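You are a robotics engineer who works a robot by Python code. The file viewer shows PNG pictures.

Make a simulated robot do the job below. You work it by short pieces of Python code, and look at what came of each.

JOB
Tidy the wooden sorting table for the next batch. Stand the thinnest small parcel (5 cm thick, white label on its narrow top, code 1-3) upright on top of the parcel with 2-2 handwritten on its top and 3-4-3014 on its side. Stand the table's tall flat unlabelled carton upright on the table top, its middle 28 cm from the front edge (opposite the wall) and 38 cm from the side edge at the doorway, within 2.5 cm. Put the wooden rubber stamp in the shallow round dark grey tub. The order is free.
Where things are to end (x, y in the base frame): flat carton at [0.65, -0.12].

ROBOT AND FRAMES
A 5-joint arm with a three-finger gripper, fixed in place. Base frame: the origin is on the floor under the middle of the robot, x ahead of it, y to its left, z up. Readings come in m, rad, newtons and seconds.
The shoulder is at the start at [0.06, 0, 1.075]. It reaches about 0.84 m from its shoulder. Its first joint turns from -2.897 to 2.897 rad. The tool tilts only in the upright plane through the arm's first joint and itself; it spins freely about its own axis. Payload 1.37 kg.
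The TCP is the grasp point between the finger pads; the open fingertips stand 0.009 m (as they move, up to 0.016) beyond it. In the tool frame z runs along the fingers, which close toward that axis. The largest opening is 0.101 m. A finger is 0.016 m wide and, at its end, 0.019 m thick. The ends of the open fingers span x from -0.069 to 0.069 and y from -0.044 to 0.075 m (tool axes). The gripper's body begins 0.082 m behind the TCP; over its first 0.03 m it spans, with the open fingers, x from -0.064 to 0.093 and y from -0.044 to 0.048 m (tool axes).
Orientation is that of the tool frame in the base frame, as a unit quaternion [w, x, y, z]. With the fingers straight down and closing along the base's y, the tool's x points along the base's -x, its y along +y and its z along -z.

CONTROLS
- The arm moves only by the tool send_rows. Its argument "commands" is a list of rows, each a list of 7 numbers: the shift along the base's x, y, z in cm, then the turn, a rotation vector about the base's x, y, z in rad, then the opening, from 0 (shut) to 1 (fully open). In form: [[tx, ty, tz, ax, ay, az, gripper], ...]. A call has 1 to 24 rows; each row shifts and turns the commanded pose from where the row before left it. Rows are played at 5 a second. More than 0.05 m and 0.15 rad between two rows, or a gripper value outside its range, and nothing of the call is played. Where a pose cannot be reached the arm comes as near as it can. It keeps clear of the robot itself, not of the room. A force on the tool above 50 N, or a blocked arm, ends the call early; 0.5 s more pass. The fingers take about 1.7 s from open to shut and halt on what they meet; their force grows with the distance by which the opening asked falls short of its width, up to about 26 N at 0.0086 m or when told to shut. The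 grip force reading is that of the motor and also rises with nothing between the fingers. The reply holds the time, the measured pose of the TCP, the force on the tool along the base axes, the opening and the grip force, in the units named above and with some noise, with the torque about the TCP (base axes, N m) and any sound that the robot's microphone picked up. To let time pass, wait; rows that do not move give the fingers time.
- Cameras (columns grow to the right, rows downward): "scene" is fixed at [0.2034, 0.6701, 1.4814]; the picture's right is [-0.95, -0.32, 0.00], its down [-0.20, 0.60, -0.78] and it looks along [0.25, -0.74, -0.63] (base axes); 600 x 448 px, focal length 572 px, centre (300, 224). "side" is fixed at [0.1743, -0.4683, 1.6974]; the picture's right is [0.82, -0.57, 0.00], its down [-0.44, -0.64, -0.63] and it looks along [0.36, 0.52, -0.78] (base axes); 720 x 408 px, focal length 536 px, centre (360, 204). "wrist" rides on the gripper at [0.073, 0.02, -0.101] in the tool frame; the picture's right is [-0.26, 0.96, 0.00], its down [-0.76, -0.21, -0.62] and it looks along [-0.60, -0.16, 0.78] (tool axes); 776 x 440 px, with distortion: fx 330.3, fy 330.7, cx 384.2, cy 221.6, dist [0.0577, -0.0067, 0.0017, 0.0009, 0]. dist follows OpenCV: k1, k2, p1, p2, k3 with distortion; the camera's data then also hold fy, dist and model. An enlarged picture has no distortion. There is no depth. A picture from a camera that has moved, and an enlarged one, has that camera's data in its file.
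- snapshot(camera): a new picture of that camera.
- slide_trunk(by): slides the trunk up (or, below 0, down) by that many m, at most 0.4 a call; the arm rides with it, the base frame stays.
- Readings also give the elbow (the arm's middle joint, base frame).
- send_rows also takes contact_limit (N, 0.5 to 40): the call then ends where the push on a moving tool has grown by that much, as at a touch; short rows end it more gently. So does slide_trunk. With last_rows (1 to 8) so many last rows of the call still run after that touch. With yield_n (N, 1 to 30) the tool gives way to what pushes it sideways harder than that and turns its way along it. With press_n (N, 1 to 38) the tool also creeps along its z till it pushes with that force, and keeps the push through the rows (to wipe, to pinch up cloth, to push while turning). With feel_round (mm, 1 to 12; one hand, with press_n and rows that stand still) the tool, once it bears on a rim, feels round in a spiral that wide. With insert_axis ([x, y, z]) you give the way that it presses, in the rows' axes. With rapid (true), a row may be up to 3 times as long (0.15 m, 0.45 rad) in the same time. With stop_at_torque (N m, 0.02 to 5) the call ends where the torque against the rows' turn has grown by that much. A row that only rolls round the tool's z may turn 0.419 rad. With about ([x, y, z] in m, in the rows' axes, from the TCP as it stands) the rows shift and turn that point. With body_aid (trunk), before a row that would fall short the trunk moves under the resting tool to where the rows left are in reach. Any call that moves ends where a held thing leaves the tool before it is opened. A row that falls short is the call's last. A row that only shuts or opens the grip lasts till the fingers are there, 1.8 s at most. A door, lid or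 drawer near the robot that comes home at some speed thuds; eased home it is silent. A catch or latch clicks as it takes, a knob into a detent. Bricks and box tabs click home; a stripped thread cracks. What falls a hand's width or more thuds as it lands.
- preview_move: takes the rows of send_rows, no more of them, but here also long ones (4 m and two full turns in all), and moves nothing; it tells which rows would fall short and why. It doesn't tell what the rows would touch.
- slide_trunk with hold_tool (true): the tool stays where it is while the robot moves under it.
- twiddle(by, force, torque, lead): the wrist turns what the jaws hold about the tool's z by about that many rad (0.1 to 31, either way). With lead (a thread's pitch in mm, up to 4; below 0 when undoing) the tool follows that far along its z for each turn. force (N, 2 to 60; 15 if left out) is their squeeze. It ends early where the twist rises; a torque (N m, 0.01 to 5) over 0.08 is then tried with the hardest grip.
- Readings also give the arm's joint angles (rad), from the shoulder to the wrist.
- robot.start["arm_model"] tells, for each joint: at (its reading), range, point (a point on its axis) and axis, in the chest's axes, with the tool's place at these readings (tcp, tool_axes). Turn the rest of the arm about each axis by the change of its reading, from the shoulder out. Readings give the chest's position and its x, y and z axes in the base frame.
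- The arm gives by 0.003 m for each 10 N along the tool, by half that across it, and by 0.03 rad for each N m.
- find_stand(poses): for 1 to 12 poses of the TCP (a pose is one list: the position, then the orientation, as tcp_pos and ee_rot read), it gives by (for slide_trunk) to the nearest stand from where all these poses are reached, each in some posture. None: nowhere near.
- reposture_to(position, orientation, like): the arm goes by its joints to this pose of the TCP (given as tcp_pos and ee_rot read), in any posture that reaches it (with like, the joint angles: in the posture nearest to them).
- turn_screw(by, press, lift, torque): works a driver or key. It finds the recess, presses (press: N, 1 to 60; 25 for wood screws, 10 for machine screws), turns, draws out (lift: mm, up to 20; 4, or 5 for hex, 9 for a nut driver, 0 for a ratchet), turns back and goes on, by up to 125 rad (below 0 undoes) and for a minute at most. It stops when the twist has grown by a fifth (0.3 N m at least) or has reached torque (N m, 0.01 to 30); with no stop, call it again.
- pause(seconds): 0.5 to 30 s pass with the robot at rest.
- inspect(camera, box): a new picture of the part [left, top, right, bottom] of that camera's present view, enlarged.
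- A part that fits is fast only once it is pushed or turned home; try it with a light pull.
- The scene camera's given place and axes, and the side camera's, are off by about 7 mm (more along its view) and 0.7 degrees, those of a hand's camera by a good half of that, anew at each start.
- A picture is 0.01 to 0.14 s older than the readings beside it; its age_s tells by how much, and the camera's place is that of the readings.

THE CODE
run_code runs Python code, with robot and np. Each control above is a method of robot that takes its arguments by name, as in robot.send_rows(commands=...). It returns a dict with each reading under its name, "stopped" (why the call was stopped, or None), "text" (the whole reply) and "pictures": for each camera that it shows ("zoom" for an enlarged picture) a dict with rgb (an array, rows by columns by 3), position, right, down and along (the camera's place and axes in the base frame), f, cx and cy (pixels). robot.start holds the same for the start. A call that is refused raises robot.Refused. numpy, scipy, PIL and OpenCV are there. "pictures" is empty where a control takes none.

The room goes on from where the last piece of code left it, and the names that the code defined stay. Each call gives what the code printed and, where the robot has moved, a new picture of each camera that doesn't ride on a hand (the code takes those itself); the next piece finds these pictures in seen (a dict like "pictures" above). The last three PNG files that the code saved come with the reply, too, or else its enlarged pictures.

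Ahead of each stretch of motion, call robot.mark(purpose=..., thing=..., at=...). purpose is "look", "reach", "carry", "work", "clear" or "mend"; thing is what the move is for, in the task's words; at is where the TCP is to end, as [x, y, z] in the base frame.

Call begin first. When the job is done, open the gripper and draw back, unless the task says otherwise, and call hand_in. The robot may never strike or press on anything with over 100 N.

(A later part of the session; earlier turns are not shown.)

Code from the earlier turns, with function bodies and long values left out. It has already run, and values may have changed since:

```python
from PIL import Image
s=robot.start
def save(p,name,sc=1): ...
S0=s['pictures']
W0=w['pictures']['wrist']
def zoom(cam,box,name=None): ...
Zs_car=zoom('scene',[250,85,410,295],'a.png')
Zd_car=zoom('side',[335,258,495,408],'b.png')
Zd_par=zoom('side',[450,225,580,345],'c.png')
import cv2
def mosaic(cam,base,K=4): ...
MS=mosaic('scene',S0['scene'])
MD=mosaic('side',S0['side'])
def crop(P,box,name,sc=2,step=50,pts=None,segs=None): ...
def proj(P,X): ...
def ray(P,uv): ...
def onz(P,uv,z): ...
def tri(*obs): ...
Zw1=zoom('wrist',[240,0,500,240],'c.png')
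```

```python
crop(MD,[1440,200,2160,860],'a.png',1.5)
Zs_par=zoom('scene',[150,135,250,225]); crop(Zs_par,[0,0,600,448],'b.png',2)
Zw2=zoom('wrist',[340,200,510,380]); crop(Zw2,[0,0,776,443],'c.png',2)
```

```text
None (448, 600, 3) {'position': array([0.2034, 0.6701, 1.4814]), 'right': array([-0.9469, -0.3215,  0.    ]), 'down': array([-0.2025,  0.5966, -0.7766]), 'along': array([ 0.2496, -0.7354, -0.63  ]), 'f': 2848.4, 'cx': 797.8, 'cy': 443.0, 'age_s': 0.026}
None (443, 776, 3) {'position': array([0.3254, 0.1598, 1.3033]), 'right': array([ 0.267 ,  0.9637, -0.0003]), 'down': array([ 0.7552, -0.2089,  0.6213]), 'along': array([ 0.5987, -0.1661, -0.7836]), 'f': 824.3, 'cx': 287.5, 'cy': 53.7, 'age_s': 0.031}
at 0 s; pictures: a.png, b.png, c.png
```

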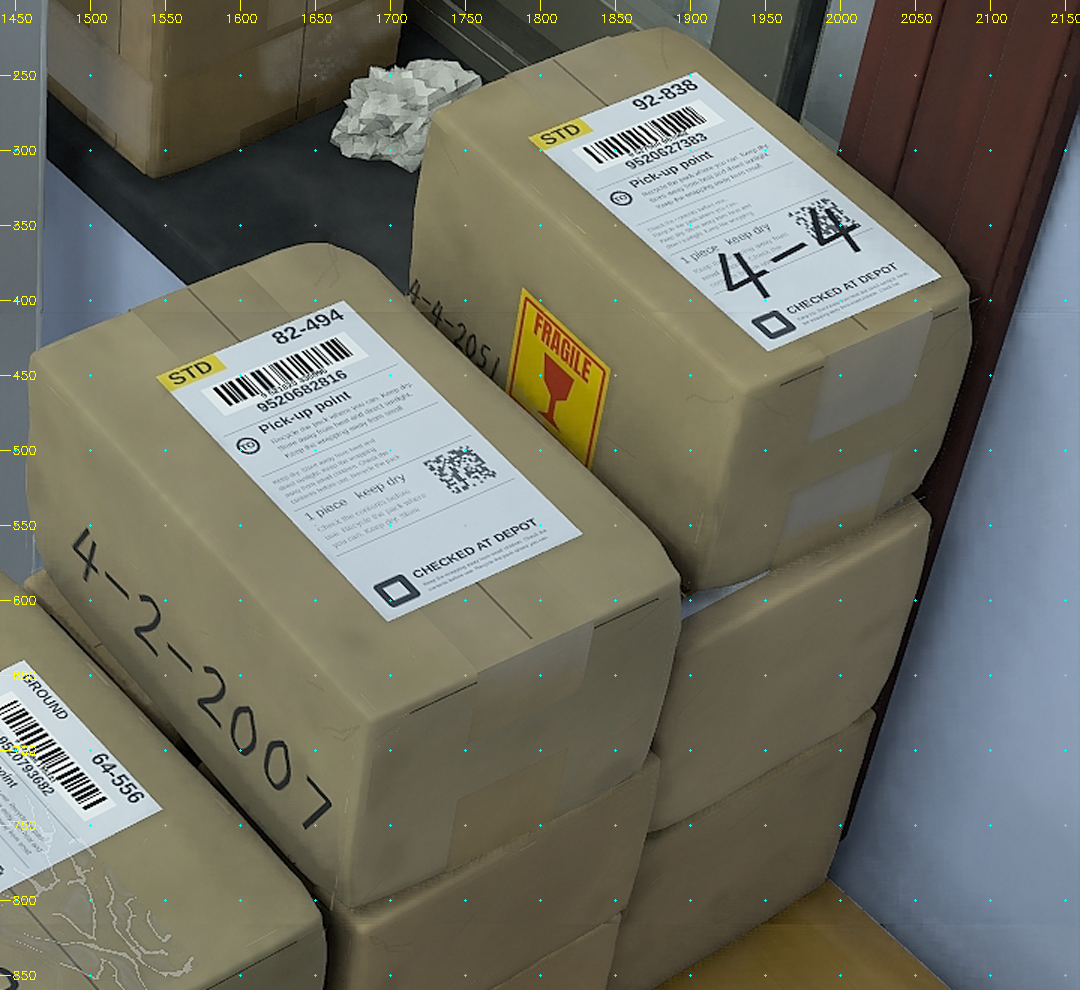

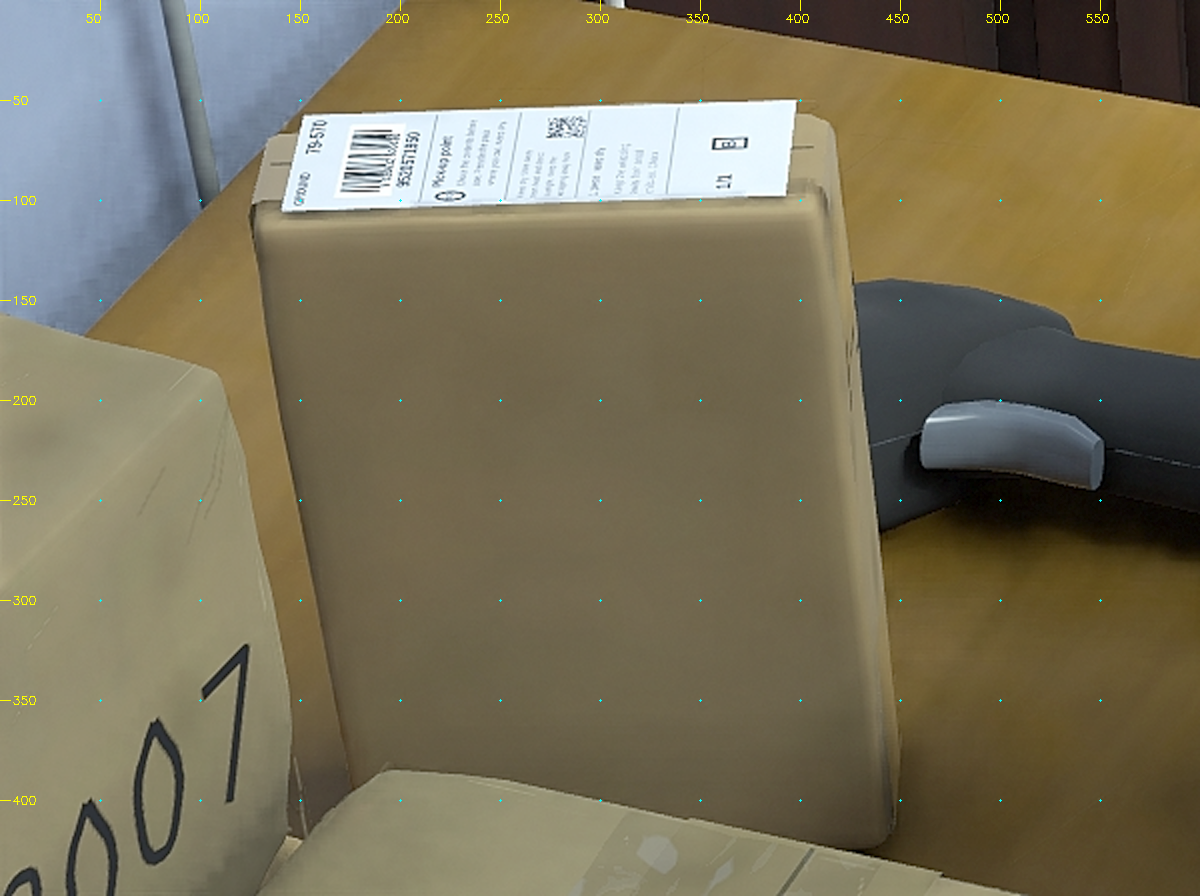

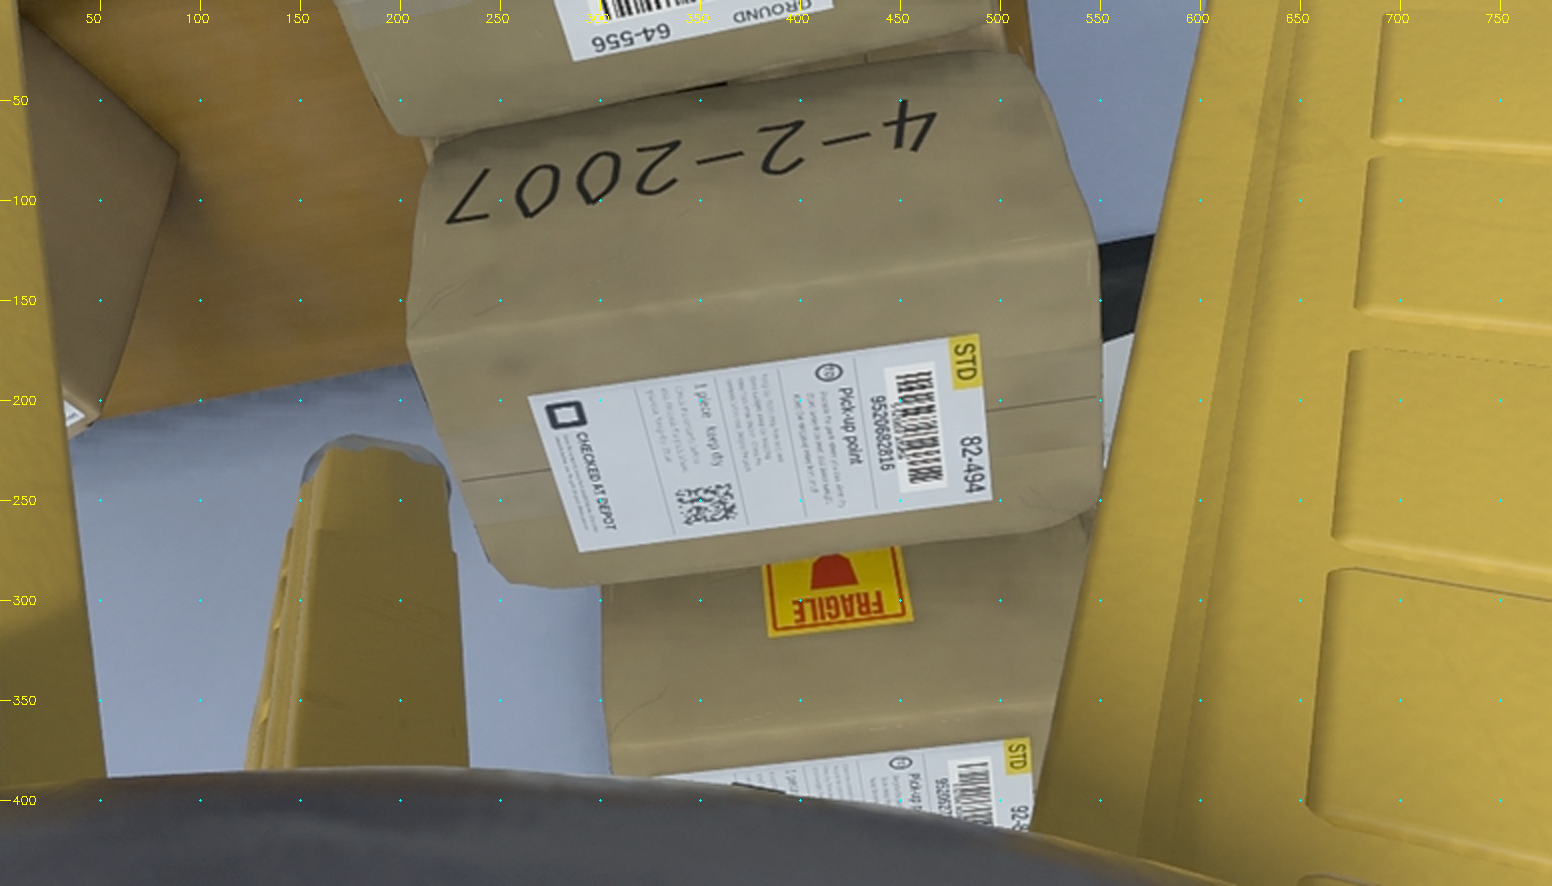

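```python
from scipy.optimize import least_squares
from scipy.spatial.transform import Rotation as Rot
c=lambda o,s:(lambda u,v:(o[0]+u/s,o[1]+v/s))
s1=c((400,820),1.3); d1=c((980,540),1.4); s2=c((600,380),1.5); d2=c((1400,900),1.1); s3=c((0,480),1.5); d3=c((1440,200),1.5); h=c((0,0),2)
for P,k in [(MS,'s'),(Zs_par,'s'),(Zs_car,'s'),(MD,'d'),(Zd_par,'d'),(Zd_car,'d'),(Zw1,'w'),(Zw2,'w'),(W0,'w')]: P['cam']=k
OBS={
'22A':[(MS,s1(216,342)),(MD,d1(666,141)),(Zw1,(511,371))],
'22B':[(MS,s1(358,164)),(MD,d1(795,280)),(Zw1,(413,391))],
'22C':[(MS,s1(711,246)),(MD,d1(519,420)),(Zw1,(374,264))],
'22D':[(MS,s1(590,437)),(MD,d1(395,270)),(Zw1,(486,238))],
'42A':[(MS,s3(480,657)),(MD,d3(157,378)),(Zw2,h(978,334))],
'42B':[(MS,s3(214,582)),(MD,d3(344,301)),(Zw2,h(992,500))],
'42C':[(MS,s3(568,288)),(MD,d3(582,533)),(Zw2,h(581,552))],
'42D':[(MS,s3(813,347)),(MD,d3(388,621)),(Zw2,h(528,396))],
'44A':[(MS,s3(288,120)),(MD,d3(767,350))],
'44B':[(MS,s3(71,69)),(MD,d3(941,277))],
'44C':[(MD,d3(528,137)),(Zw2,h(1030,738))],
'FA':[(MS,s3(120,449)),(MD,d3(523,288)),(Zw2,h(913,621))],
'FB':[(MS,s3(259,344)),(MD,d3(611,368)),(Zw2,h(768,637))],
'13A':[(Zs_par,h(281,212)),(Zd_par,(368,51))],
'13B':[(Zs_par,h(303,115)),(Zd_par,(429,81))],
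'13C':[(Zs_par,h(797,99)),(Zd_par,(354,211))],
'13D':[(Zs_par,h(786,195)),(Zd_par,(291,178))],
'cA':[(MS,s2(927,286)),(MD,d2(184,249))],
'cB':[(MS,s2(1082,38)),(MD,d2(482,610))],
'tFL':[(MS,s1(982,1213)),(MD,d1(25,598))],
'tFR':[(MS,s2(1441,441)),(W0,h(55,206))],
'tBR':[(MS,s2(197,225)),(MD,d2(1500,642))],
'knob':[(MS,s1(742,918)),(MD,d1(218,460)),(Zw1,(523,90))],
}
for k,o in OBS.items(): print(k,*tri(*o))
def corr(P,e):
    B=np.array([P['right'],P['down'],P['along']]).T
    B2=B@Rot.from_rotvec(e[3:]).as_matrix()
    Q=dict(P); Q.update(position=P['position']+B@e[:3],right=B2[:,0],down=B2[:,1],along=B2[:,2]); return Q
LEVEL=[['22A','22B','22C','22D'],['42A','42B','42C','42D'],['44A','44B','44C'],['13A','13B','13C','13D'],['cA','cB'],['tFL','tFR','tBR']]
def ba(OBS,LEVEL,KNOWN={}):
    names=list(OBS); X0=np.array([KNOWN[k][0] if k in KNOWN else tri(*OBS[k])[0] for k in names])
    def res(p):
        E=dict(zip('sdw',p[:18].reshape(3,6))); X=dict(zip(names,p[18:].reshape(-1,3))); r=[]
        for k in 'sdw':
            m=0.55 if k=='w' else 1
            r+=list(E[k]/(m*np.array([.004,.004,.007,.007,.007,.007])))
        for k in names:
            for P,uv in OBS[k]:
                r+=list((proj(corr(P,E[P['cam']]),X[k])-uv)/P['f']/((0.0015 if P['cam']=='w' else 0.0006)*(2 if k[0] in 'tk' else 1)))
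        for g in LEVEL:
            z=np.array([X[k][2] for k in g]); r+=list((z-z.mean())/0.0007)
        for k,(Y,sg) in KNOWN.items(): r+=list((X[k]-Y)/sg)
        return np.array(r)
    sol=least_squares(res,np.r_[np.zeros(18),X0.ravel()])
    print('cost',sol.cost,len(sol.fun)-len(sol.x))
    C=np.linalg.inv(sol.jac.T@sol.jac); sd=np.sqrt(np.diag(C))[18:].reshape(-1,3)
    return dict(zip('sdw',sol.x[:18].reshape(3,6))),dict(zip(names,sol.x[18:].reshape(-1,3))),dict(zip(names,sd))
E,X,SD=ba(OBS,LEVEL)
print(E)
for k in X: print(k,X[k],SD[k])
```

```text
22A [0.6207 0.1616 0.8939] [0.0032, 0.0039, 0.0039]
22B [0.6195 0.08   0.8944] [0.0036, 0.0037, 0.0031]
22C [0.5031 0.0819 0.8954] [0.0022, 0.003, 0.0016]
22D [0.5041 0.1632 0.8952] [0.0019, 0.0035, 0.0033]
42A [0.6897 0.1833 0.9715] [0.0035, 0.0035, 0.0042]
42B [0.7671 0.1792 0.9711] [0.004, 0.0038, 0.0048]
42C [0.7583 0.0457 0.9722] [0.0045, 0.0032, 0.0038]
42D [0.6812 0.0499 0.9726] [0.0043, 0.0029, 0.0032]
44A [0.833  0.0514 1.0108] [0.0033, 0.0033]
44B [0.9069 0.0469 1.0098] [0.0036, 0.0036]
44C [0.83   0.1705 1.0173] [0.0005, 0.0005]
FA [0.8193 0.1462 0.9752] [0.0045, 0.0039, 0.0051]
FB [0.8158 0.0972 0.9757] [0.0046, 0.0034, 0.005]
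13A [ 0.7531 -0.1531  0.8738] [0.0044, 0.0044]
13B [ 0.7663 -0.1864  0.874 ] [0.0046, 0.0046]
13C [ 0.6734 -0.2226  0.8754] [0.0045, 0.0045]
13D [ 0.6605 -0.1895  0.8749] [0.0045, 0.0045]
cA [ 0.4655 -0.1367  0.9705] [0.0038, 0.0038]
cB [ 0.4658 -0.2977  0.9702] [0.0048, 0.0048]
tFL [0.3636 0.2457 0.7085] [0.0011, 0.0011]
tFR [ 0.362  -0.441   0.7508] [0.0006, 0.0006]
tBR [ 0.9239 -0.4959  0.7075] [0.0056, 0.0056]
knob [0.4466 0.2151 0.7712] [0.0012, 0.0041, 0.0046]
cost 8.051240933476818 65
{'s': array([-0.0014,  0.    ,  0.0064, -0.0048,  0.0027,  0.012 ]), 'd': array([ 0.0012,  0.0014, -0.0017, -0.001 ,  0.0054, -0.0012]), 'w': array([ 0.0007, -0.0003, -0.0029,  0.0016,  0.0005, -0.0048])}
22A [0.624  0.1598 0.889 ] [0.0037 0.0025 0.0043]
22B [0.6229 0.0776 0.8889] [0.0037 0.0026 0.0043]
22C [0.5058 0.0797 0.8891] [0.0031 0.0025 0.0043]
22D [0.5068 0.1618 0.8892] [0.0031 0.0024 0.0043]
42A [0.6925 0.1813 0.9683] [0.004  0.0025 0.0039]
42B [0.7698 0.1768 0.9684] [0.0045 0.0026 0.0039]
42C [0.7615 0.0425 0.9686] [0.0044 0.0027 0.0039]
42D [0.6844 0.047  0.9685] [0.0039 0.0026 0.0039]
44A [0.8349 0.0449 1.0084] [0.0048 0.0028 0.0037]
44B [0.9084 0.0398 1.0082] [0.0054 0.003  0.0038]
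44C [0.8435 0.1733 1.0084] [0.005  0.0028 0.0038]
FA [0.8221 0.1435 0.9727] [0.0048 0.0027 0.004 ]
FB [0.8187 0.0943 0.9729] [0.0048 0.0027 0.0039]
13A [ 0.7556 -0.159   0.8689] [0.0047 0.0035 0.0046]
13B [ 0.7687 -0.1926  0.869 ] [0.0048 0.0037 0.0046]
13C [ 0.6759 -0.2283  0.869 ] [0.0042 0.0038 0.0046]
13D [ 0.663  -0.1949  0.8688] [0.0041 0.0036 0.0046]
cA [ 0.4674 -0.1402  0.9631] [0.003  0.003  0.0039]
cB [ 0.467  -0.3021  0.9622] [0.0031 0.0039 0.004 ]
tFL [0.3686 0.244  0.7003] [0.0031 0.0028 0.006 ]
tFR [ 0.366  -0.4997  0.7004] [0.0037 0.0069 0.0061]
tBR [ 0.9274 -0.5048  0.7004] [0.0069 0.0063 0.0061]
knob [0.4493 0.2142 0.7644] [0.0032 0.0027 0.0054]
at 0 s; pictures: none, as the robot has not moved
```

```python
KN={'tFR':(np.array([0.37,-0.50,0.70]),np.array([.003,.003,.004])),'tFL':(np.array([0.37,0.245,0.70]),np.array([.003,.02,.004])),'tBR':(np.array([0.93,-0.50,0.70]),np.array([.02,.003,.004]))}
E,X,SD=ba(OBS,LEVEL,KN)
for k in X: print(k,X[k])
CC=lambda P:corr(P,E[P['cam']])
cs,cd=CC(MS),CC(MD)
def box(cx,cy,yaw,L,T,z0,z1):
    u=np.array([np.cos(yaw),np.sin(yaw),0]); v=np.array([-np.sin(yaw),np.cos(yaw),0]); o=np.array([cx,cy,0])
    q=[o+a*L/2*u+b*T/2*v for a,b in[(-1,-1),(1,-1),(1,1),(-1,1)]]; S=[]
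    for i in range(4):
        for z in(z0,z1): S.append((q[i]+[0,0,z],q[(i+1)%4]+[0,0,z]))
        S.append((q[i]+[0,0,z0],q[i]+[0,0,z1]))
    return S
pc=np.mean([X['13'+k] for k in'ABCD'],0); dv=X['13A']+X['13B']-X['13C']-X['13D']; pyaw=np.arctan2(dv[1],dv[0])
cc=(X['cA']+X['cB'])/2; dv=X['cA']-X['cB']; cyaw=np.arctan2(dv[1],dv[0])
print(pc,np.degrees(pyaw),cc,np.degrees(cyaw))
segs=box(pc[0],pc[1],pyaw,0.118,0.048,0.70,pc[2]-.001)+box(cc[0],cc[1],cyaw,0.18,0.064,0.70,cc[2]-.001)
crop(cs,[600,380,1600,1100],'a.png',1.5,segs=segs)
crop(cd,[1400,900,2300,1632],'b.png',1.6,segs=segs)
```

```text
cost 8.948399984660977 74
22A [0.6248 0.1608 0.8891]
22B [0.6238 0.0787 0.889 ]
22C [0.5068 0.0806 0.8891]
22D [0.5077 0.1626 0.8893]
42A [0.6931 0.1824 0.9683]
42B [0.7703 0.178  0.9685]
42C [0.7622 0.044  0.9686]
42D [0.6852 0.0483 0.9685]
44A [0.8354 0.0464 1.0085]
44B [0.9088 0.0415 1.0083]
44C [0.8439 0.1747 1.0084]
FA [0.8225 0.1449 0.9728]
FB [0.8192 0.0957 0.9729]
13A [ 0.7567 -0.1573  0.869 ]
13B [ 0.7699 -0.1907  0.8691]
13C [ 0.6772 -0.2266  0.8691]
13D [ 0.6642 -0.1933  0.869 ]
cA [ 0.4688 -0.139   0.963 ]
cB [ 0.4687 -0.3007  0.962 ]
tFL [0.3697 0.2444 0.7003]
tFR [ 0.3686 -0.499   0.7002]
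tBR [ 0.9292 -0.502   0.7004]
knob [0.4502 0.2149 0.7646]
[ 0.717 -0.192  0.869] 21.192714417176614 [ 0.4688 -0.2199  0.9625] 89.93813841662127
at 0 s; pictures: a.png, b.png
```

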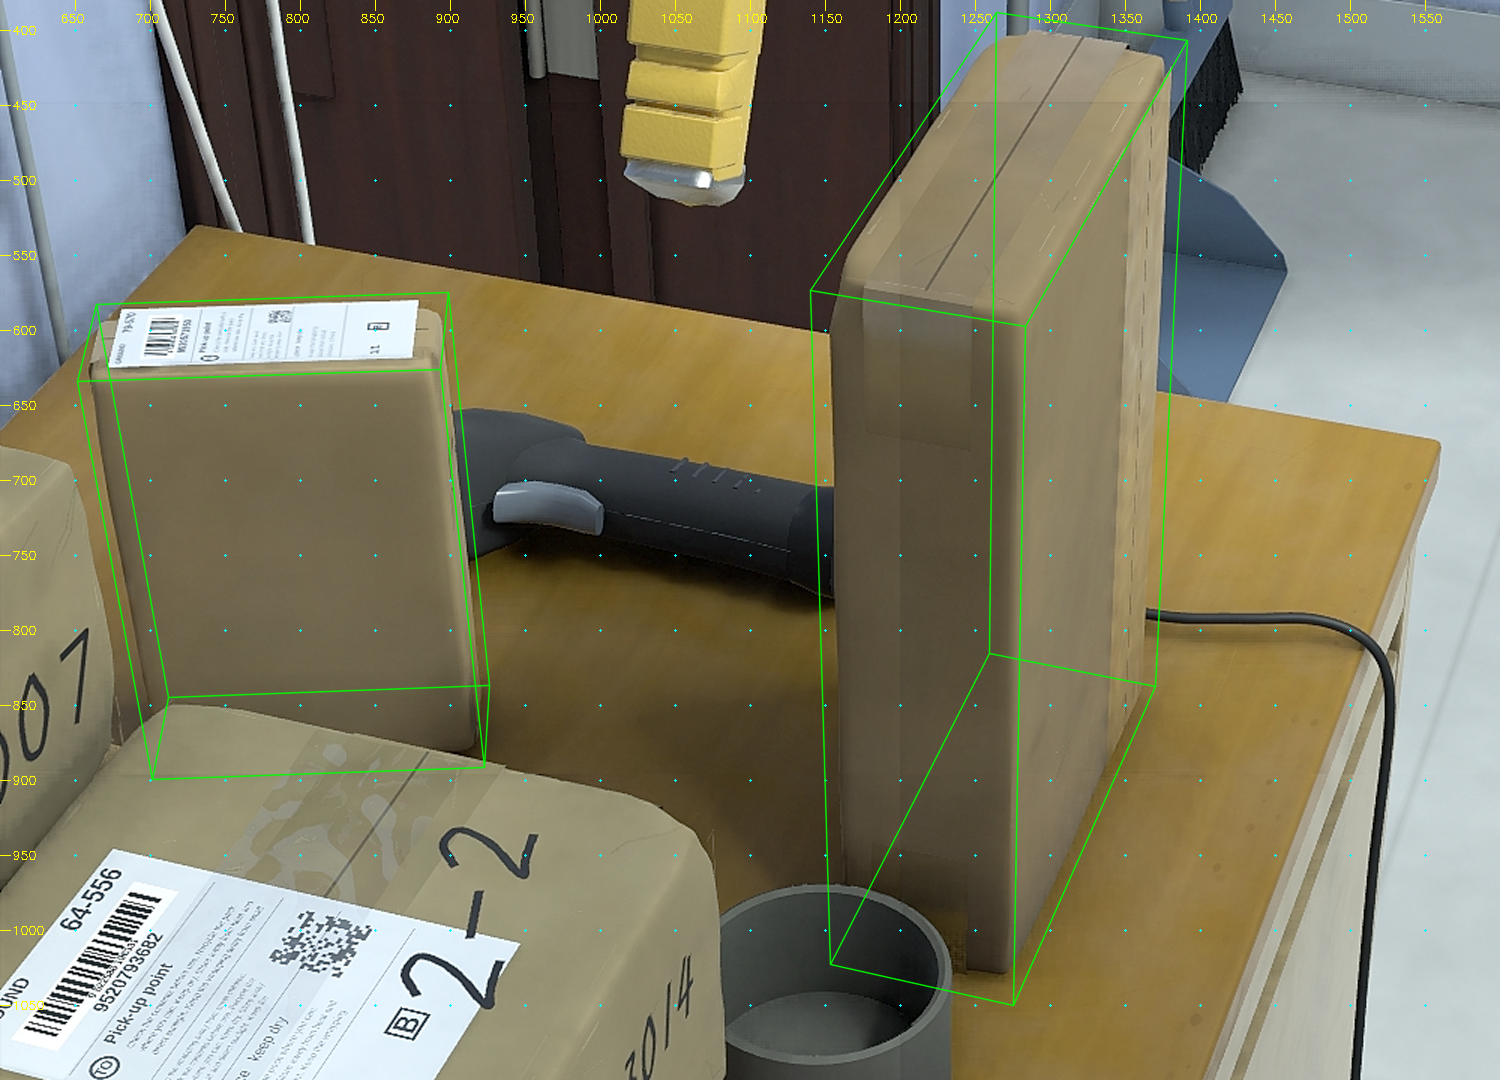

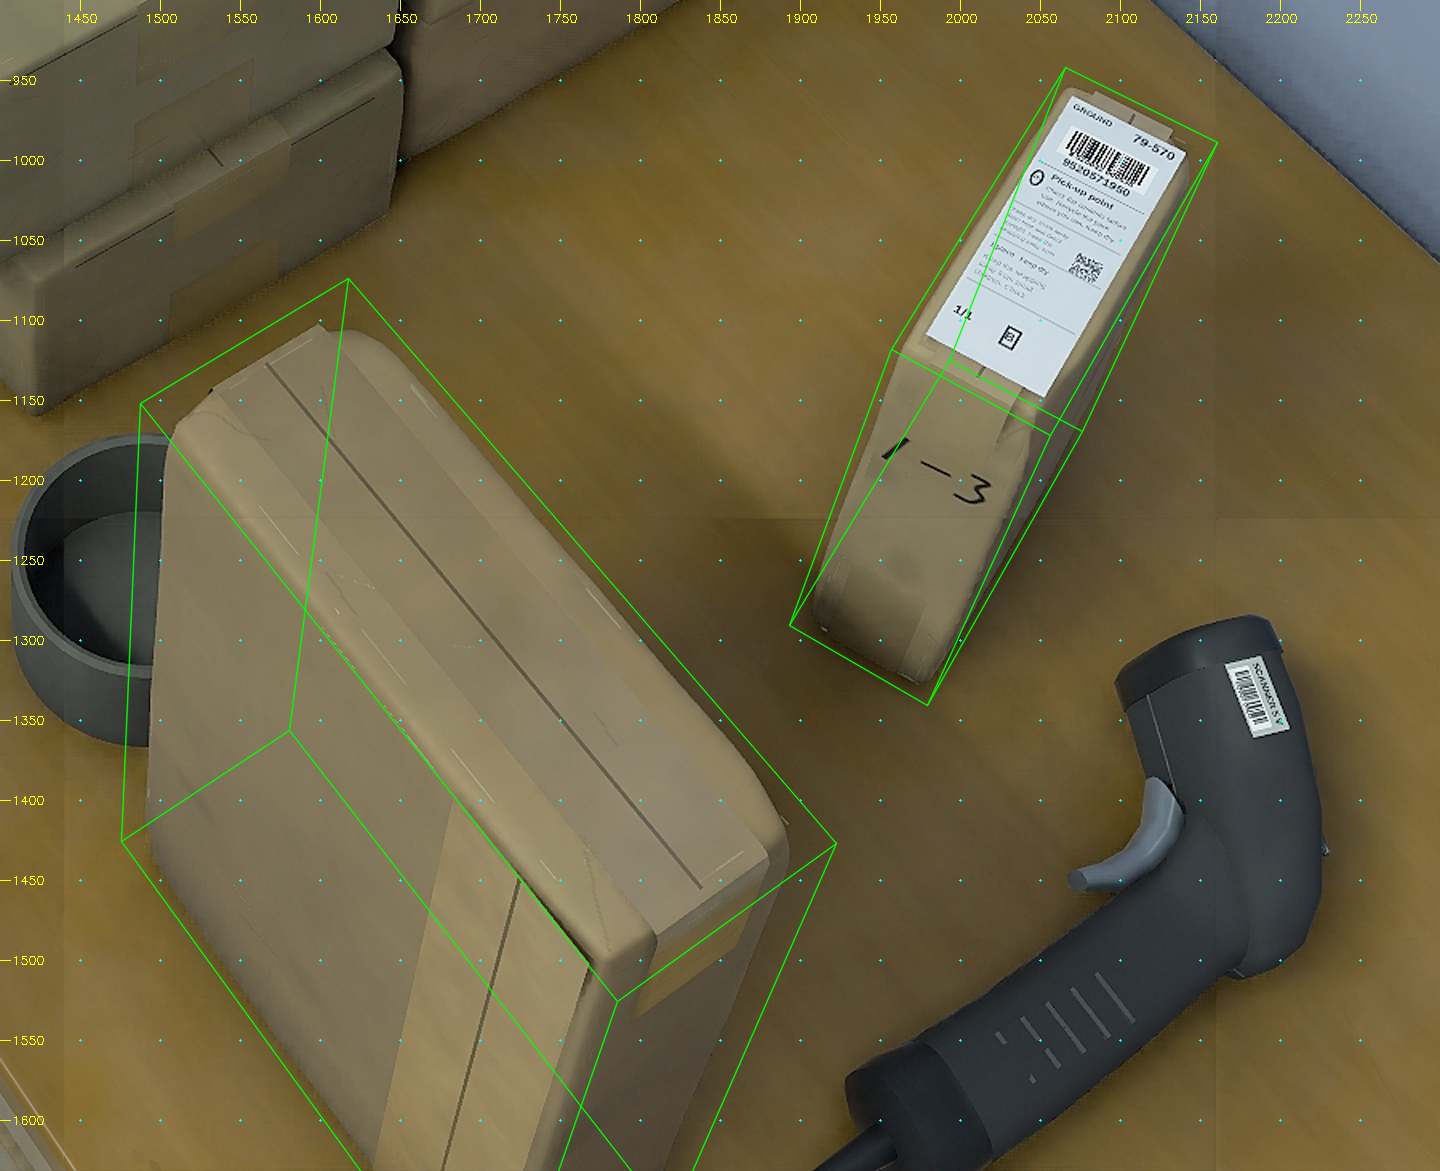

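```python
Zs_tub=zoom('scene',[250,230,330,300]);Zs_tub['cam']='s'
Zs_st=zoom('scene',[205,360,285,430]);Zs_st['cam']='s'
Zd_st=zoom('side',[250,195,330,255]);Zd_st['cam']='d'
Zw_st=zoom('wrist',[400,0,480,80]);Zw_st['cam']='w'
Zw_tub=zoom('wrist',[240,70,320,150]);Zw_tub['cam']='w'
Zd_tub=zoom('side',[335,285,415,345]);Zd_tub['cam']='d'
def tile(Ps,name,sc=1.3,**kw):
    ims=[]
    for P in Ps:
        H,W=P['rgb'].shape[:2]; crop(P,[0,0,W,H],'/tmp/t.png',sc,**kw); ims.append(np.array(Image.open('/tmp/t.png')))
    H=max(i.shape[0] for i in ims)
    Image.fromarray(np.hstack([np.pad(i,((0,H-i.shape[0]),(0,0),(0,0))) for i in ims])).save(name)
tile([Zs_tub,Zd_tub,Zw_tub],'a.png',1)
tile([Zs_st,Zd_st,Zw_st],'b.png',1)
Zs_g=zoom('scene',[210,0,390,135]);Zs_g['cam']='s'
Zd_g=zoom('side',[140,0,330,125]);Zd_g['cam']='d'
tile([Zs_g,Zd_g],'c.png',1.3)
for uv in [(68,452),(607,587),(405,38),(870,145)]: print(onz(cs,s1(*uv),0.888))
for uv in [(272,228),(650,52),(945,375),(563,590)]: print(onz(cd,d1(*uv),0.888))
for uv in [(30,358),(372,722),(678,580)]: print('42',onz(cd,d3(*uv),0.967))
print('lower',onz(cd,d1(622,867),0.70),onz(cd,d1(930,690),0.70),onz(cs,s1(578,1047),0.70))
```

```text
None (448, 600, 3) {'position': array([0.2034, 0.6701, 1.4814]), 'right': array([-0.9469, -0.3215,  0.    ]), 'down': array([-0.2025,  0.5966, -0.7766]), 'along': array([ 0.2496, -0.7354, -0.63  ]), 'f': 3662.3, 'cx': 364.0, 'cy': -38.4, 'age_s': 0.026}
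None (448, 600, 3) {'position': array([0.2034, 0.6701, 1.4814]), 'right': array([-0.9469, -0.3215,  0.    ]), 'down': array([-0.2025,  0.5966, -0.7766]), 'along': array([ 0.2496, -0.7354, -0.63  ]), 'f': 3662.3, 'cx': 652.0, 'cy': -870.4, 'age_s': 0.026}
None (408, 720, 3) {'position': array([ 0.1743, -0.4683,  1.6974]), 'right': array([ 0.8247, -0.5656,  0.    ]), 'down': array([-0.4387, -0.6397, -0.6311]), 'along': array([ 0.357 ,  0.5205, -0.7757]), 'f': 3647.0, 'cx': 836.0, 'cy': 61.2, 'age_s': 0.044}
None (443, 776, 3) {'position': array([0.3254, 0.1598, 1.3033]), 'right': array([ 0.267 ,  0.9637, -0.0003]), 'down': array([ 0.7552, -0.2089,  0.6213]), 'along': array([ 0.5987, -0.1661, -0.7836]), 'f': 1893.2, 'cx': 73.3, 'cy': 1243.1, 'age_s': 0.031}
None (443, 776, 3) {'position': array([0.3254, 0.1598, 1.3033]), 'right': array([ 0.267 ,  0.9637, -0.0003]), 'down': array([ 0.7552, -0.2089,  0.6213]), 'along': array([ 0.5987, -0.1661, -0.7836]), 'f': 1851.7, 'cx': 965.7, 'cy': 839.5, 'age_s': 0.031}
None (408, 720, 3) {'position': array([ 0.1743, -0.4683,  1.6974]), 'right': array([ 0.8247, -0.5656,  0.    ]), 'down': array([-0.4387, -0.6397, -0.6311]), 'along': array([ 0.357 ,  0.5205, -0.7757]), 'f': 3647.0, 'cx': 258.0, 'cy': -550.8, 'age_s': 0.044}
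None (448, 600, 3) {'position': array([0.2034, 0.6701, 1.4814]), 'right': array([-0.9469, -0.3215,  0.    ]), 'down': array([-0.2025,  0.5966, -0.7766]), 'along': array([ 0.2496, -0.7354, -0.63  ]), 'f': 1898.9, 'cx': 300.0, 'cy': 743.3, 'age_s': 0.026}
None (408, 720, 3) {'position': array([ 0.1743, -0.4683,  1.6974]), 'right': array([ 0.8247, -0.5656,  0.    ]), 'down': array([-0.4387, -0.6397, -0.6311]), 'along': array([ 0.357 ,  0.5205, -0.7757]), 'f': 1750.6, 'cx': 768.0, 'cy': 665.9, 'age_s': 0.044}
[0.6419 0.2105 0.888 ]
[0.4809 0.2096 0.888 ]
[0.6403 0.0176 0.888 ]
[0.4791 0.0218 0.888 ]
[0.4822 0.2061 0.888 ]
[0.6467 0.2036 0.888 ]
[0.6412 0.0147 0.888 ]
[0.4809 0.0133 0.888 ]
42 [0.6642 0.2159 0.967 ]
42 [0.6551 0.0183 0.967 ]
42 [0.775  0.0116 0.967 ]
lower [0.4996 0.0064 0.7   ] [0.645  0.0037 0.7   ] [0.5011 0.231  0.7   ]
at 0 s; pictures: t.png, c.png
```

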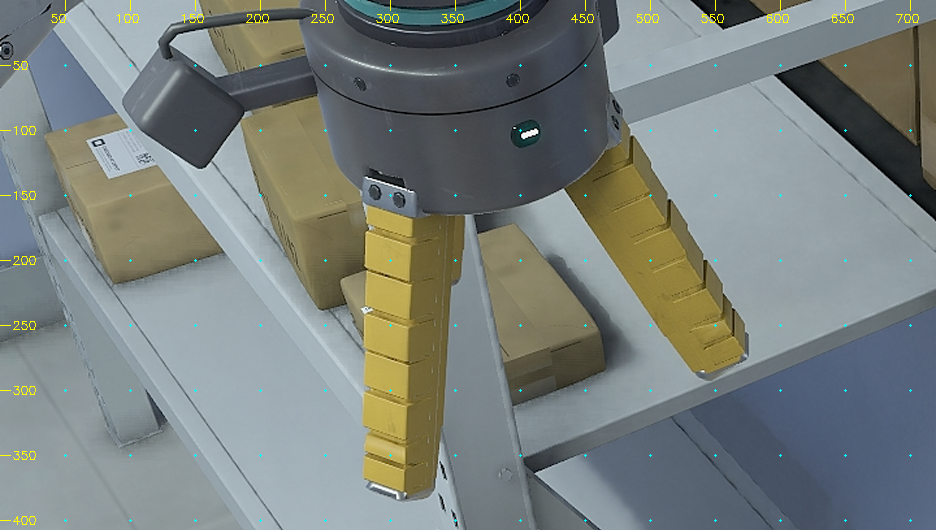

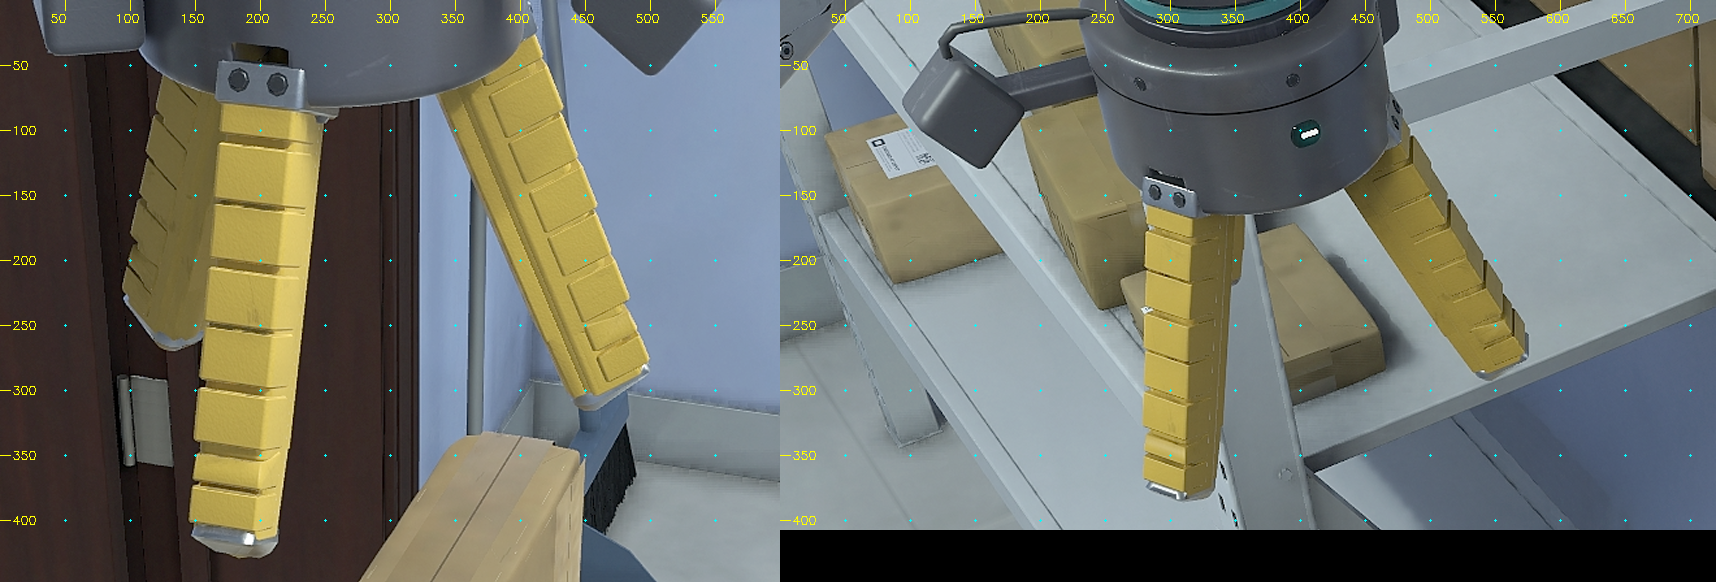

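View /workdir/runs/start0/a.png

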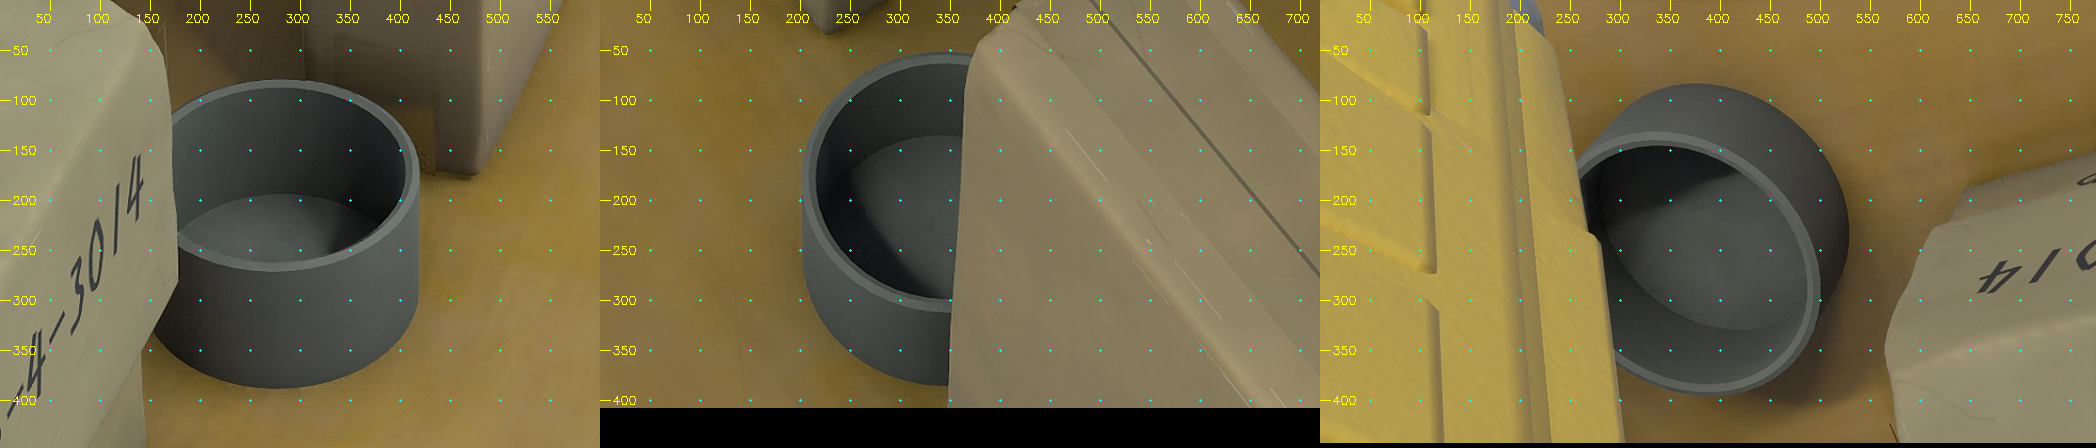

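View /workdir/runs/start0/b.png

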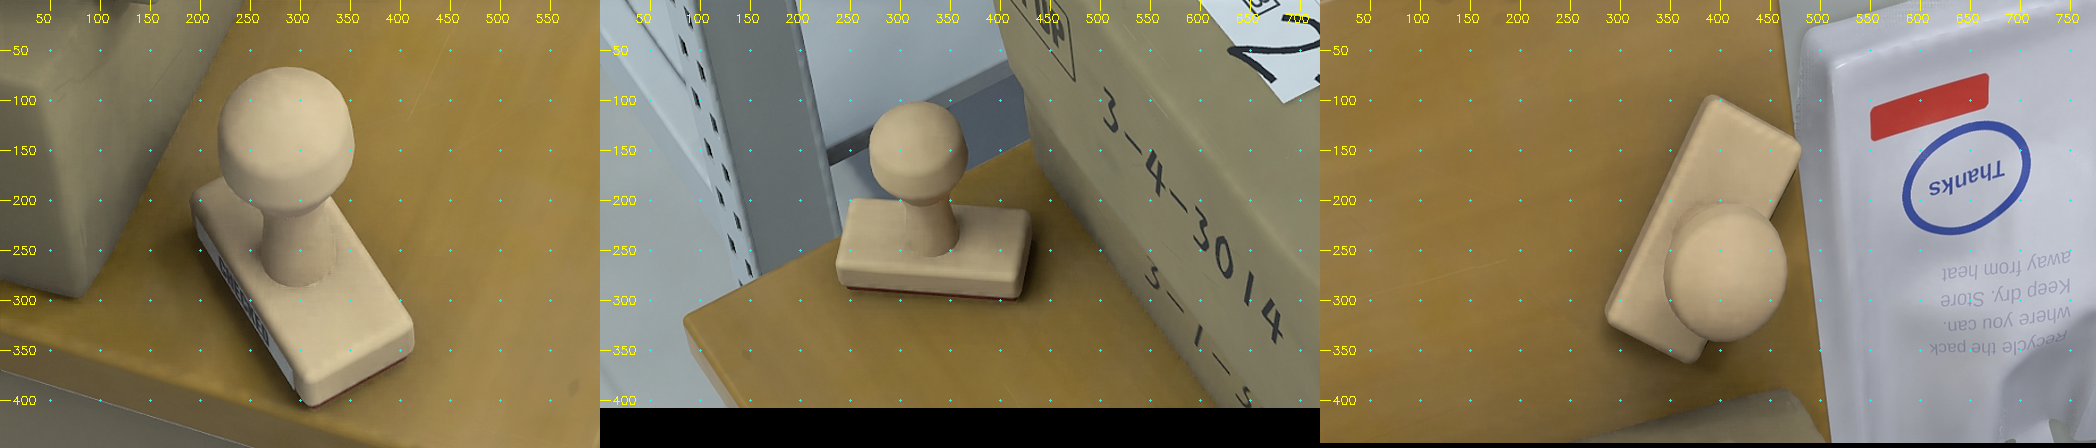

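```python
rim=[(Zs_tub,(280,80)),(Zs_tub,(419,172)),(Zs_tub,(275,271)),(Zs_tub,(200,97)),(Zs_tub,(200,256)),(Zs_tub,(375,243)),
(Zd_tub,(203,182)),(Zd_tub,(345,52)),(Zd_tub,(345,312)),(Zd_tub,(250,86)),(Zw_tub,(337,132)),(Zw_tub,(499,290)),(Zw_tub,(390,394))]
def rr(p): return [np.linalg.norm(onz(CC(P),uv,p[2])[:2]-p[:2])-p[3] for P,uv in rim]
so=least_squares(rr,[.48,-.06,.75,.04]); print('tub',so.x,so.fun); TUB=so.x
kn,e=tri((CC(Zs_st),(286,141)),(CC(Zd_st),(319,152)),(CC(Zw_st),(409,278)));print(kn,e)
for P,w in[(Zs_st,137),(Zd_st,99),(Zw_st,116)]: print('dia',w/P['f']*((kn-P['position'])@P['along']))
for z in (0.718,):
    q=[onz(CC(Zw_st),uv,z) for uv in[(390,92),(484,145),(372,367),(282,317)]]; print(np.array(q),np.mean(q,0),np.linalg.norm(q[0]-q[1]),np.linalg.norm(q[1]-q[2]))
print(tri((CC(Zd_st),(236,265)),(CC(Zw_st),(390,94)),(CC(Zs_st),(414,322))))
# floor of the tub
for z in(0.70,0.703,0.706): print(z,np.linalg.norm(onz(CC(Zs_tub),(283,194),z)[:2]-TUB[:2]),np.linalg.norm(onz(CC(Zd_tub),(340,136),z)[:2]-TUB[:2]),np.linalg.norm(onz(CC(Zs_tub),(278,389),z)[:2]-TUB[:2]))
print('inner',np.linalg.norm(onz(CC(Zs_tub),(406,172),TUB[2])[:2]-TUB[:2]))
# finger profile: finger at tool angle -30deg -> base direction
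tcp=np.array(s['tcp_pos']); d=np.array([-np.cos(np.pi/6),-0.5,0]); n=np.cross([0,0,1],d); 
if n@(cs['position']-tcp)<0:n=-n
for uv in[(438,96),(480,192),(530,300),(578,403),(590,410),(649,367),(540,35)]:
    o,r=ray(CC(Zs_g),(uv[0]/1.3,uv[1]/1.3)); t=((tcp+0.008*n-o)@n)/(r@n); Y=o+t*r-tcp; print(uv,'r',round(Y@d,4),'z',round(Y[2],4))
# shelf post
print('post',tri((cd,d1(60,560)),(CC(W0),h(1045,195))))
crop(cd,[500,0,1700,1100],'a.png',1)
```

```text
tub [ 0.4841 -0.0755  0.7492  0.0413] [-0.0002 -0.     -0.      0.     -0.0002 -0.      0.0001  0.0003  0.0001
 -0.0002 -0.      0.0001 -0.    ]
[0.4506 0.2154 0.7638] [0.0007, 0.0004, 0.0011]
dia 0.03172967293786271
dia 0.031995651185663554
dia 0.02992930890050651
[[0.4162 0.2225 0.718 ]
 [0.4351 0.2451 0.718 ]
 [0.4828 0.2065 0.718 ]
 [0.4629 0.184  0.718 ]] [0.4493 0.2145 0.718 ] 0.029437641275938384 0.061359626995776975
(array([0.4174, 0.2228, 0.7177]), [0.0004, 0.0008, 0.0004])
0.7 0.043556634067844845 0.040473982424120175 0.040082355926468485
0.703 0.040334728785228806 0.03884873849643845 0.04297927464203066
0.706 0.03711307749040583 0.0372237861375769 0.04587665858363205
inner 0.03747702973104315
(438, 96) r 0.025 z 0.0742
(480, 192) r 0.0351 z 0.051
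(530, 300) r 0.0479 z 0.0231
(578, 403) r 0.061 z -0.0053
(590, 410) r 0.0642 z -0.0076
(649, 367) r 0.0789 z 0.0024
(540, 35) r 0.0484 z 0.086
post (array([0.462 , 0.279 , 0.7571]), [0.0931, 0.0931])
at 0 s; pictures: a.png
```

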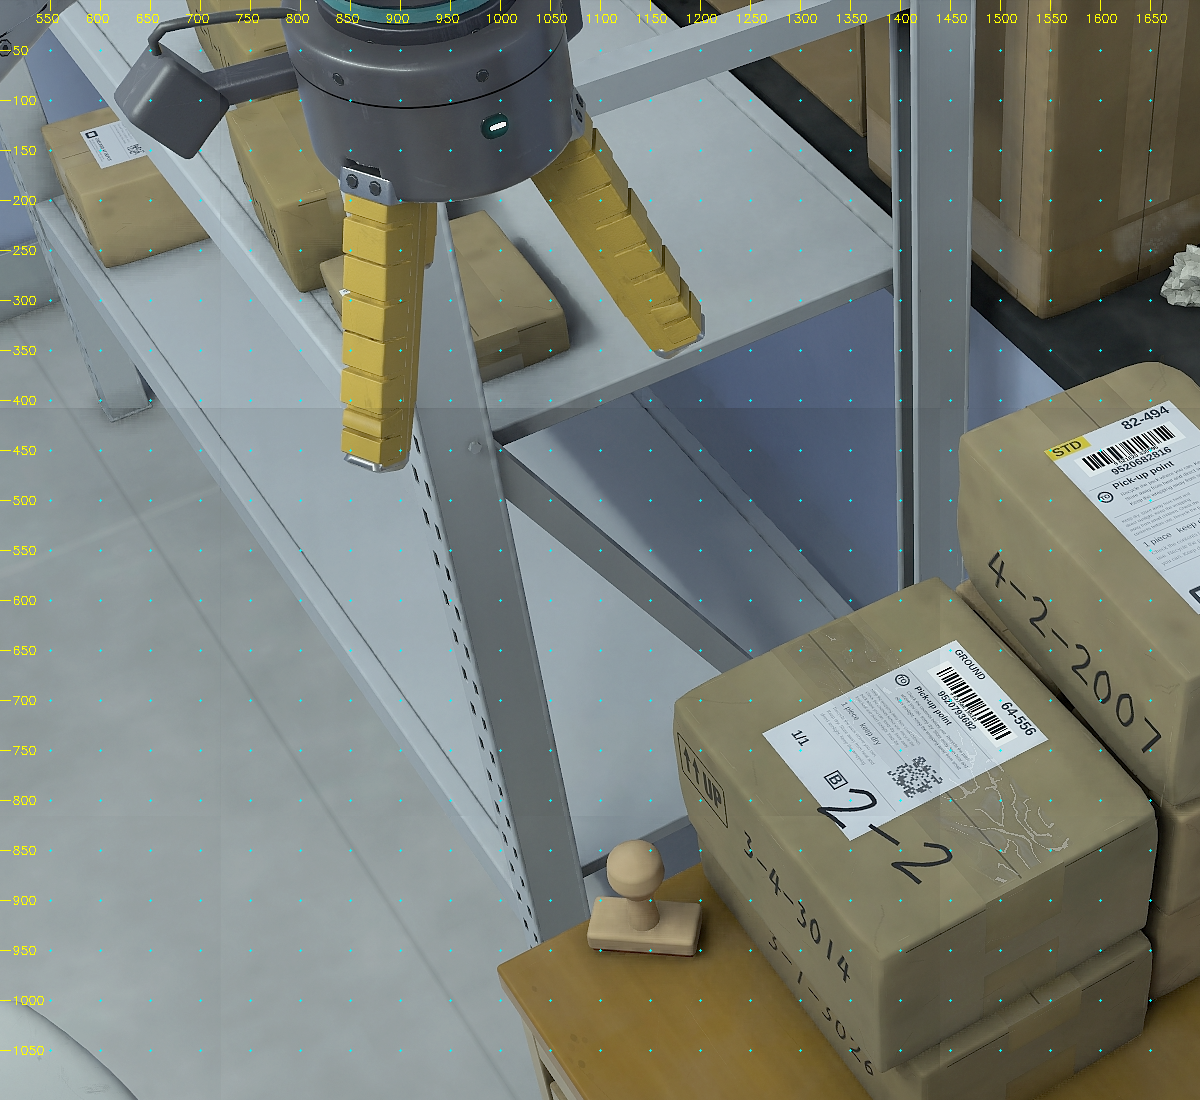

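```python
AX=np.array([0.059,0.0]); R0=np.diag([-1.,1,-1])
def azi(p): return np.arctan2(p[1]-AX[1],p[0]-AX[0])
def ori(p,tilt,rho): return Rot.from_euler('ZYZ',[azi(p),-tilt,rho]).as_matrix()@R0
def quat(R): q=Rot.from_matrix(R).as_quat(); return [q[3],q[0],q[1],q[2]]
def mat(q): return Rot.from_quat([q[1],q[2],q[3],q[0]]).as_matrix()
rad=np.radians
PIV=np.array([0.026,-0.09]); PH0=rad(23.5)
def fingers(phi,n=100,outer=False):
    # inner edges of each finger in the tool frame, splay phi
    t=np.linspace(0,0.095,n); tip=np.array([0.0575,0.009])
    P=tip-np.outer(t,[np.sin(PH0),np.cos(PH0)])
    if outer: P=np.vstack([P,P+np.outer(0.019+t*0.06,[np.cos(PH0),-np.sin(PH0)])]); t=np.r_[t,t]
    a=phi-PH0; Q=(P-PIV)@np.array([[np.cos(a),-np.sin(a)],[np.sin(a),np.cos(a)]])+PIV
    out=[]
    for g in rad([90,-30,210]):
        e=np.array([np.cos(g),np.sin(g),0]); w=np.array([-np.sin(g),np.cos(g),0])
        B=np.outer(Q[:,0],e)+np.outer(Q[:,1],[0,0,1]); out.append(np.vstack([B+0.0072*w,B-0.0072*w]))
    return out,np.r_[t,t]
def gaps(p,R,phi,cen,yaw,T,top):
    u=np.array([np.cos(yaw),np.sin(yaw),0]); v=np.array([-np.sin(yaw),np.cos(yaw),0]); F,t=fingers(phi,2000); o=[]
    for i,f in enumerate(F):
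        Wp=p+f@R.T; m=Wp[:,2]<top
        if not m.any(): m=t<0.0002
        g=((Wp[m]-cen)@v)*(1 if i==0 else -1)-T/2; j=g.argmin()
        o.append((g[j],(Wp[m][j]-cen)@u,top-Wp[m][j][2],t[m][j]))
    return np.array(o)
def solve(cen,yaw,T,top,tilt,depth,du):
    u=np.array([np.cos(yaw),np.sin(yaw),0]); v=np.array([-np.sin(yaw),np.cos(yaw),0])
    def P(x): return np.array([cen[0],cen[1],top-depth])+du*u+x[0]*v
    f=lambda x:gaps(P(x),ori(P(x),tilt,x[1]),x[2],cen,yaw,T,top)[:,0]
    x=np.array([-0.012,(yaw-azi(cen)+np.pi)%(2*np.pi)-np.pi,0.25])
    for it in range(15):
        J=np.array([(f(x+e)-f(x-e))/(2*e.sum()) for e in np.diag([.001,.01,.005])]).T; x=x-np.linalg.solve(J,f(x))
    p=P(x); R=ori(p,tilt,x[1]); return p,x,gaps(p,R,x[2],cen,yaw,T,top),gaps(p,R,PH0,cen,yaw,T,top)[:,0]
for tl in(21,23,25,27):
    for dp in(0.008,0.014):
        p,x,g,g0=solve(pc,pyaw,0.046,0.868,rad(tl),dp,0.0)
        r=robot.find_stand(poses=[list(p)+quat(ori(p,rad(tl),x[1]))])
        print(tl,dp,p,x[0].round(4),np.degrees(x[1:]),g0,r['text']);print(g)
```

```text
21 0.008 [ 0.7216 -0.2037  0.86  ] -0.0126 [42.3334 14.2175] [0.0113 0.0067 0.0079] by: None
[[-0.     -0.0135  0.      0.0329]
 [ 0.     -0.0356  0.      0.0288]
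 [ 0.      0.0381  0.      0.0074]]
21 0.014 [ 0.722  -0.2049  0.854 ] -0.0139 [42.6313 15.5466] [0.0088 0.0053 0.0077] by: None
[[ 0.     -0.0154  0.      0.0394]
 [-0.     -0.0374  0.      0.0352]
 [-0.      0.0369  0.      0.0135]]
23 0.008 [ 0.7216 -0.2037  0.86  ] -0.0126 [42.96  14.248] [0.011  0.0067 0.0071] by: None
[[-0.     -0.0144  0.      0.0342]
 [ 0.     -0.0358  0.      0.0295]
 [-0.      0.0388  0.      0.0059]]
23 0.014 [ 0.7221 -0.2051  0.854 ] -0.0141 [43.2905 15.6114] [0.0085 0.0053 0.0079] by: None
[[-0.     -0.0165  0.      0.0408]
 [-0.     -0.0377  0.      0.036 ]
 [-0.      0.0375  0.      0.012 ]]
25 0.008 [ 0.7215 -0.2036  0.86  ] -0.0125 [43.6516 14.5166] [0.0109 0.0065 0.0061] by: None
[[-0.     -0.0044  0.0339  0.    ]
 [ 0.     -0.0362  0.      0.0302]
 [ 0.      0.0401  0.      0.004 ]]
25 0.014 [ 0.7222 -0.2053  0.854 ] -0.0143 [43.9833 15.6706] [0.0082 0.0052 0.0076] by: None
[[ 0.     -0.0177  0.      0.0422]
 [ 0.     -0.0381  0.      0.0367]
 [ 0.      0.0382  0.      0.0105]]
27 0.008 [ 0.7215 -0.2035  0.86  ] -0.0123 [44.4087 14.8306] [0.0108 0.0063 0.0048] by: None
[[-0.     -0.0042  0.035   0.    ]
 [ 0.     -0.0367  0.      0.0308]
 [ 0.      0.0416  0.      0.0019]]
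27 0.014 [ 0.7222 -0.2053  0.854 ] -0.0143 [44.7779 15.9821] [0.0081 0.005  0.0065] by: None
[[-0.     -0.0046  0.0414  0.    ]
 [-0.     -0.0387  0.      0.0375]
 [-0.      0.0394  0.      0.0086]]
at 0 s; pictures: scene, side
```

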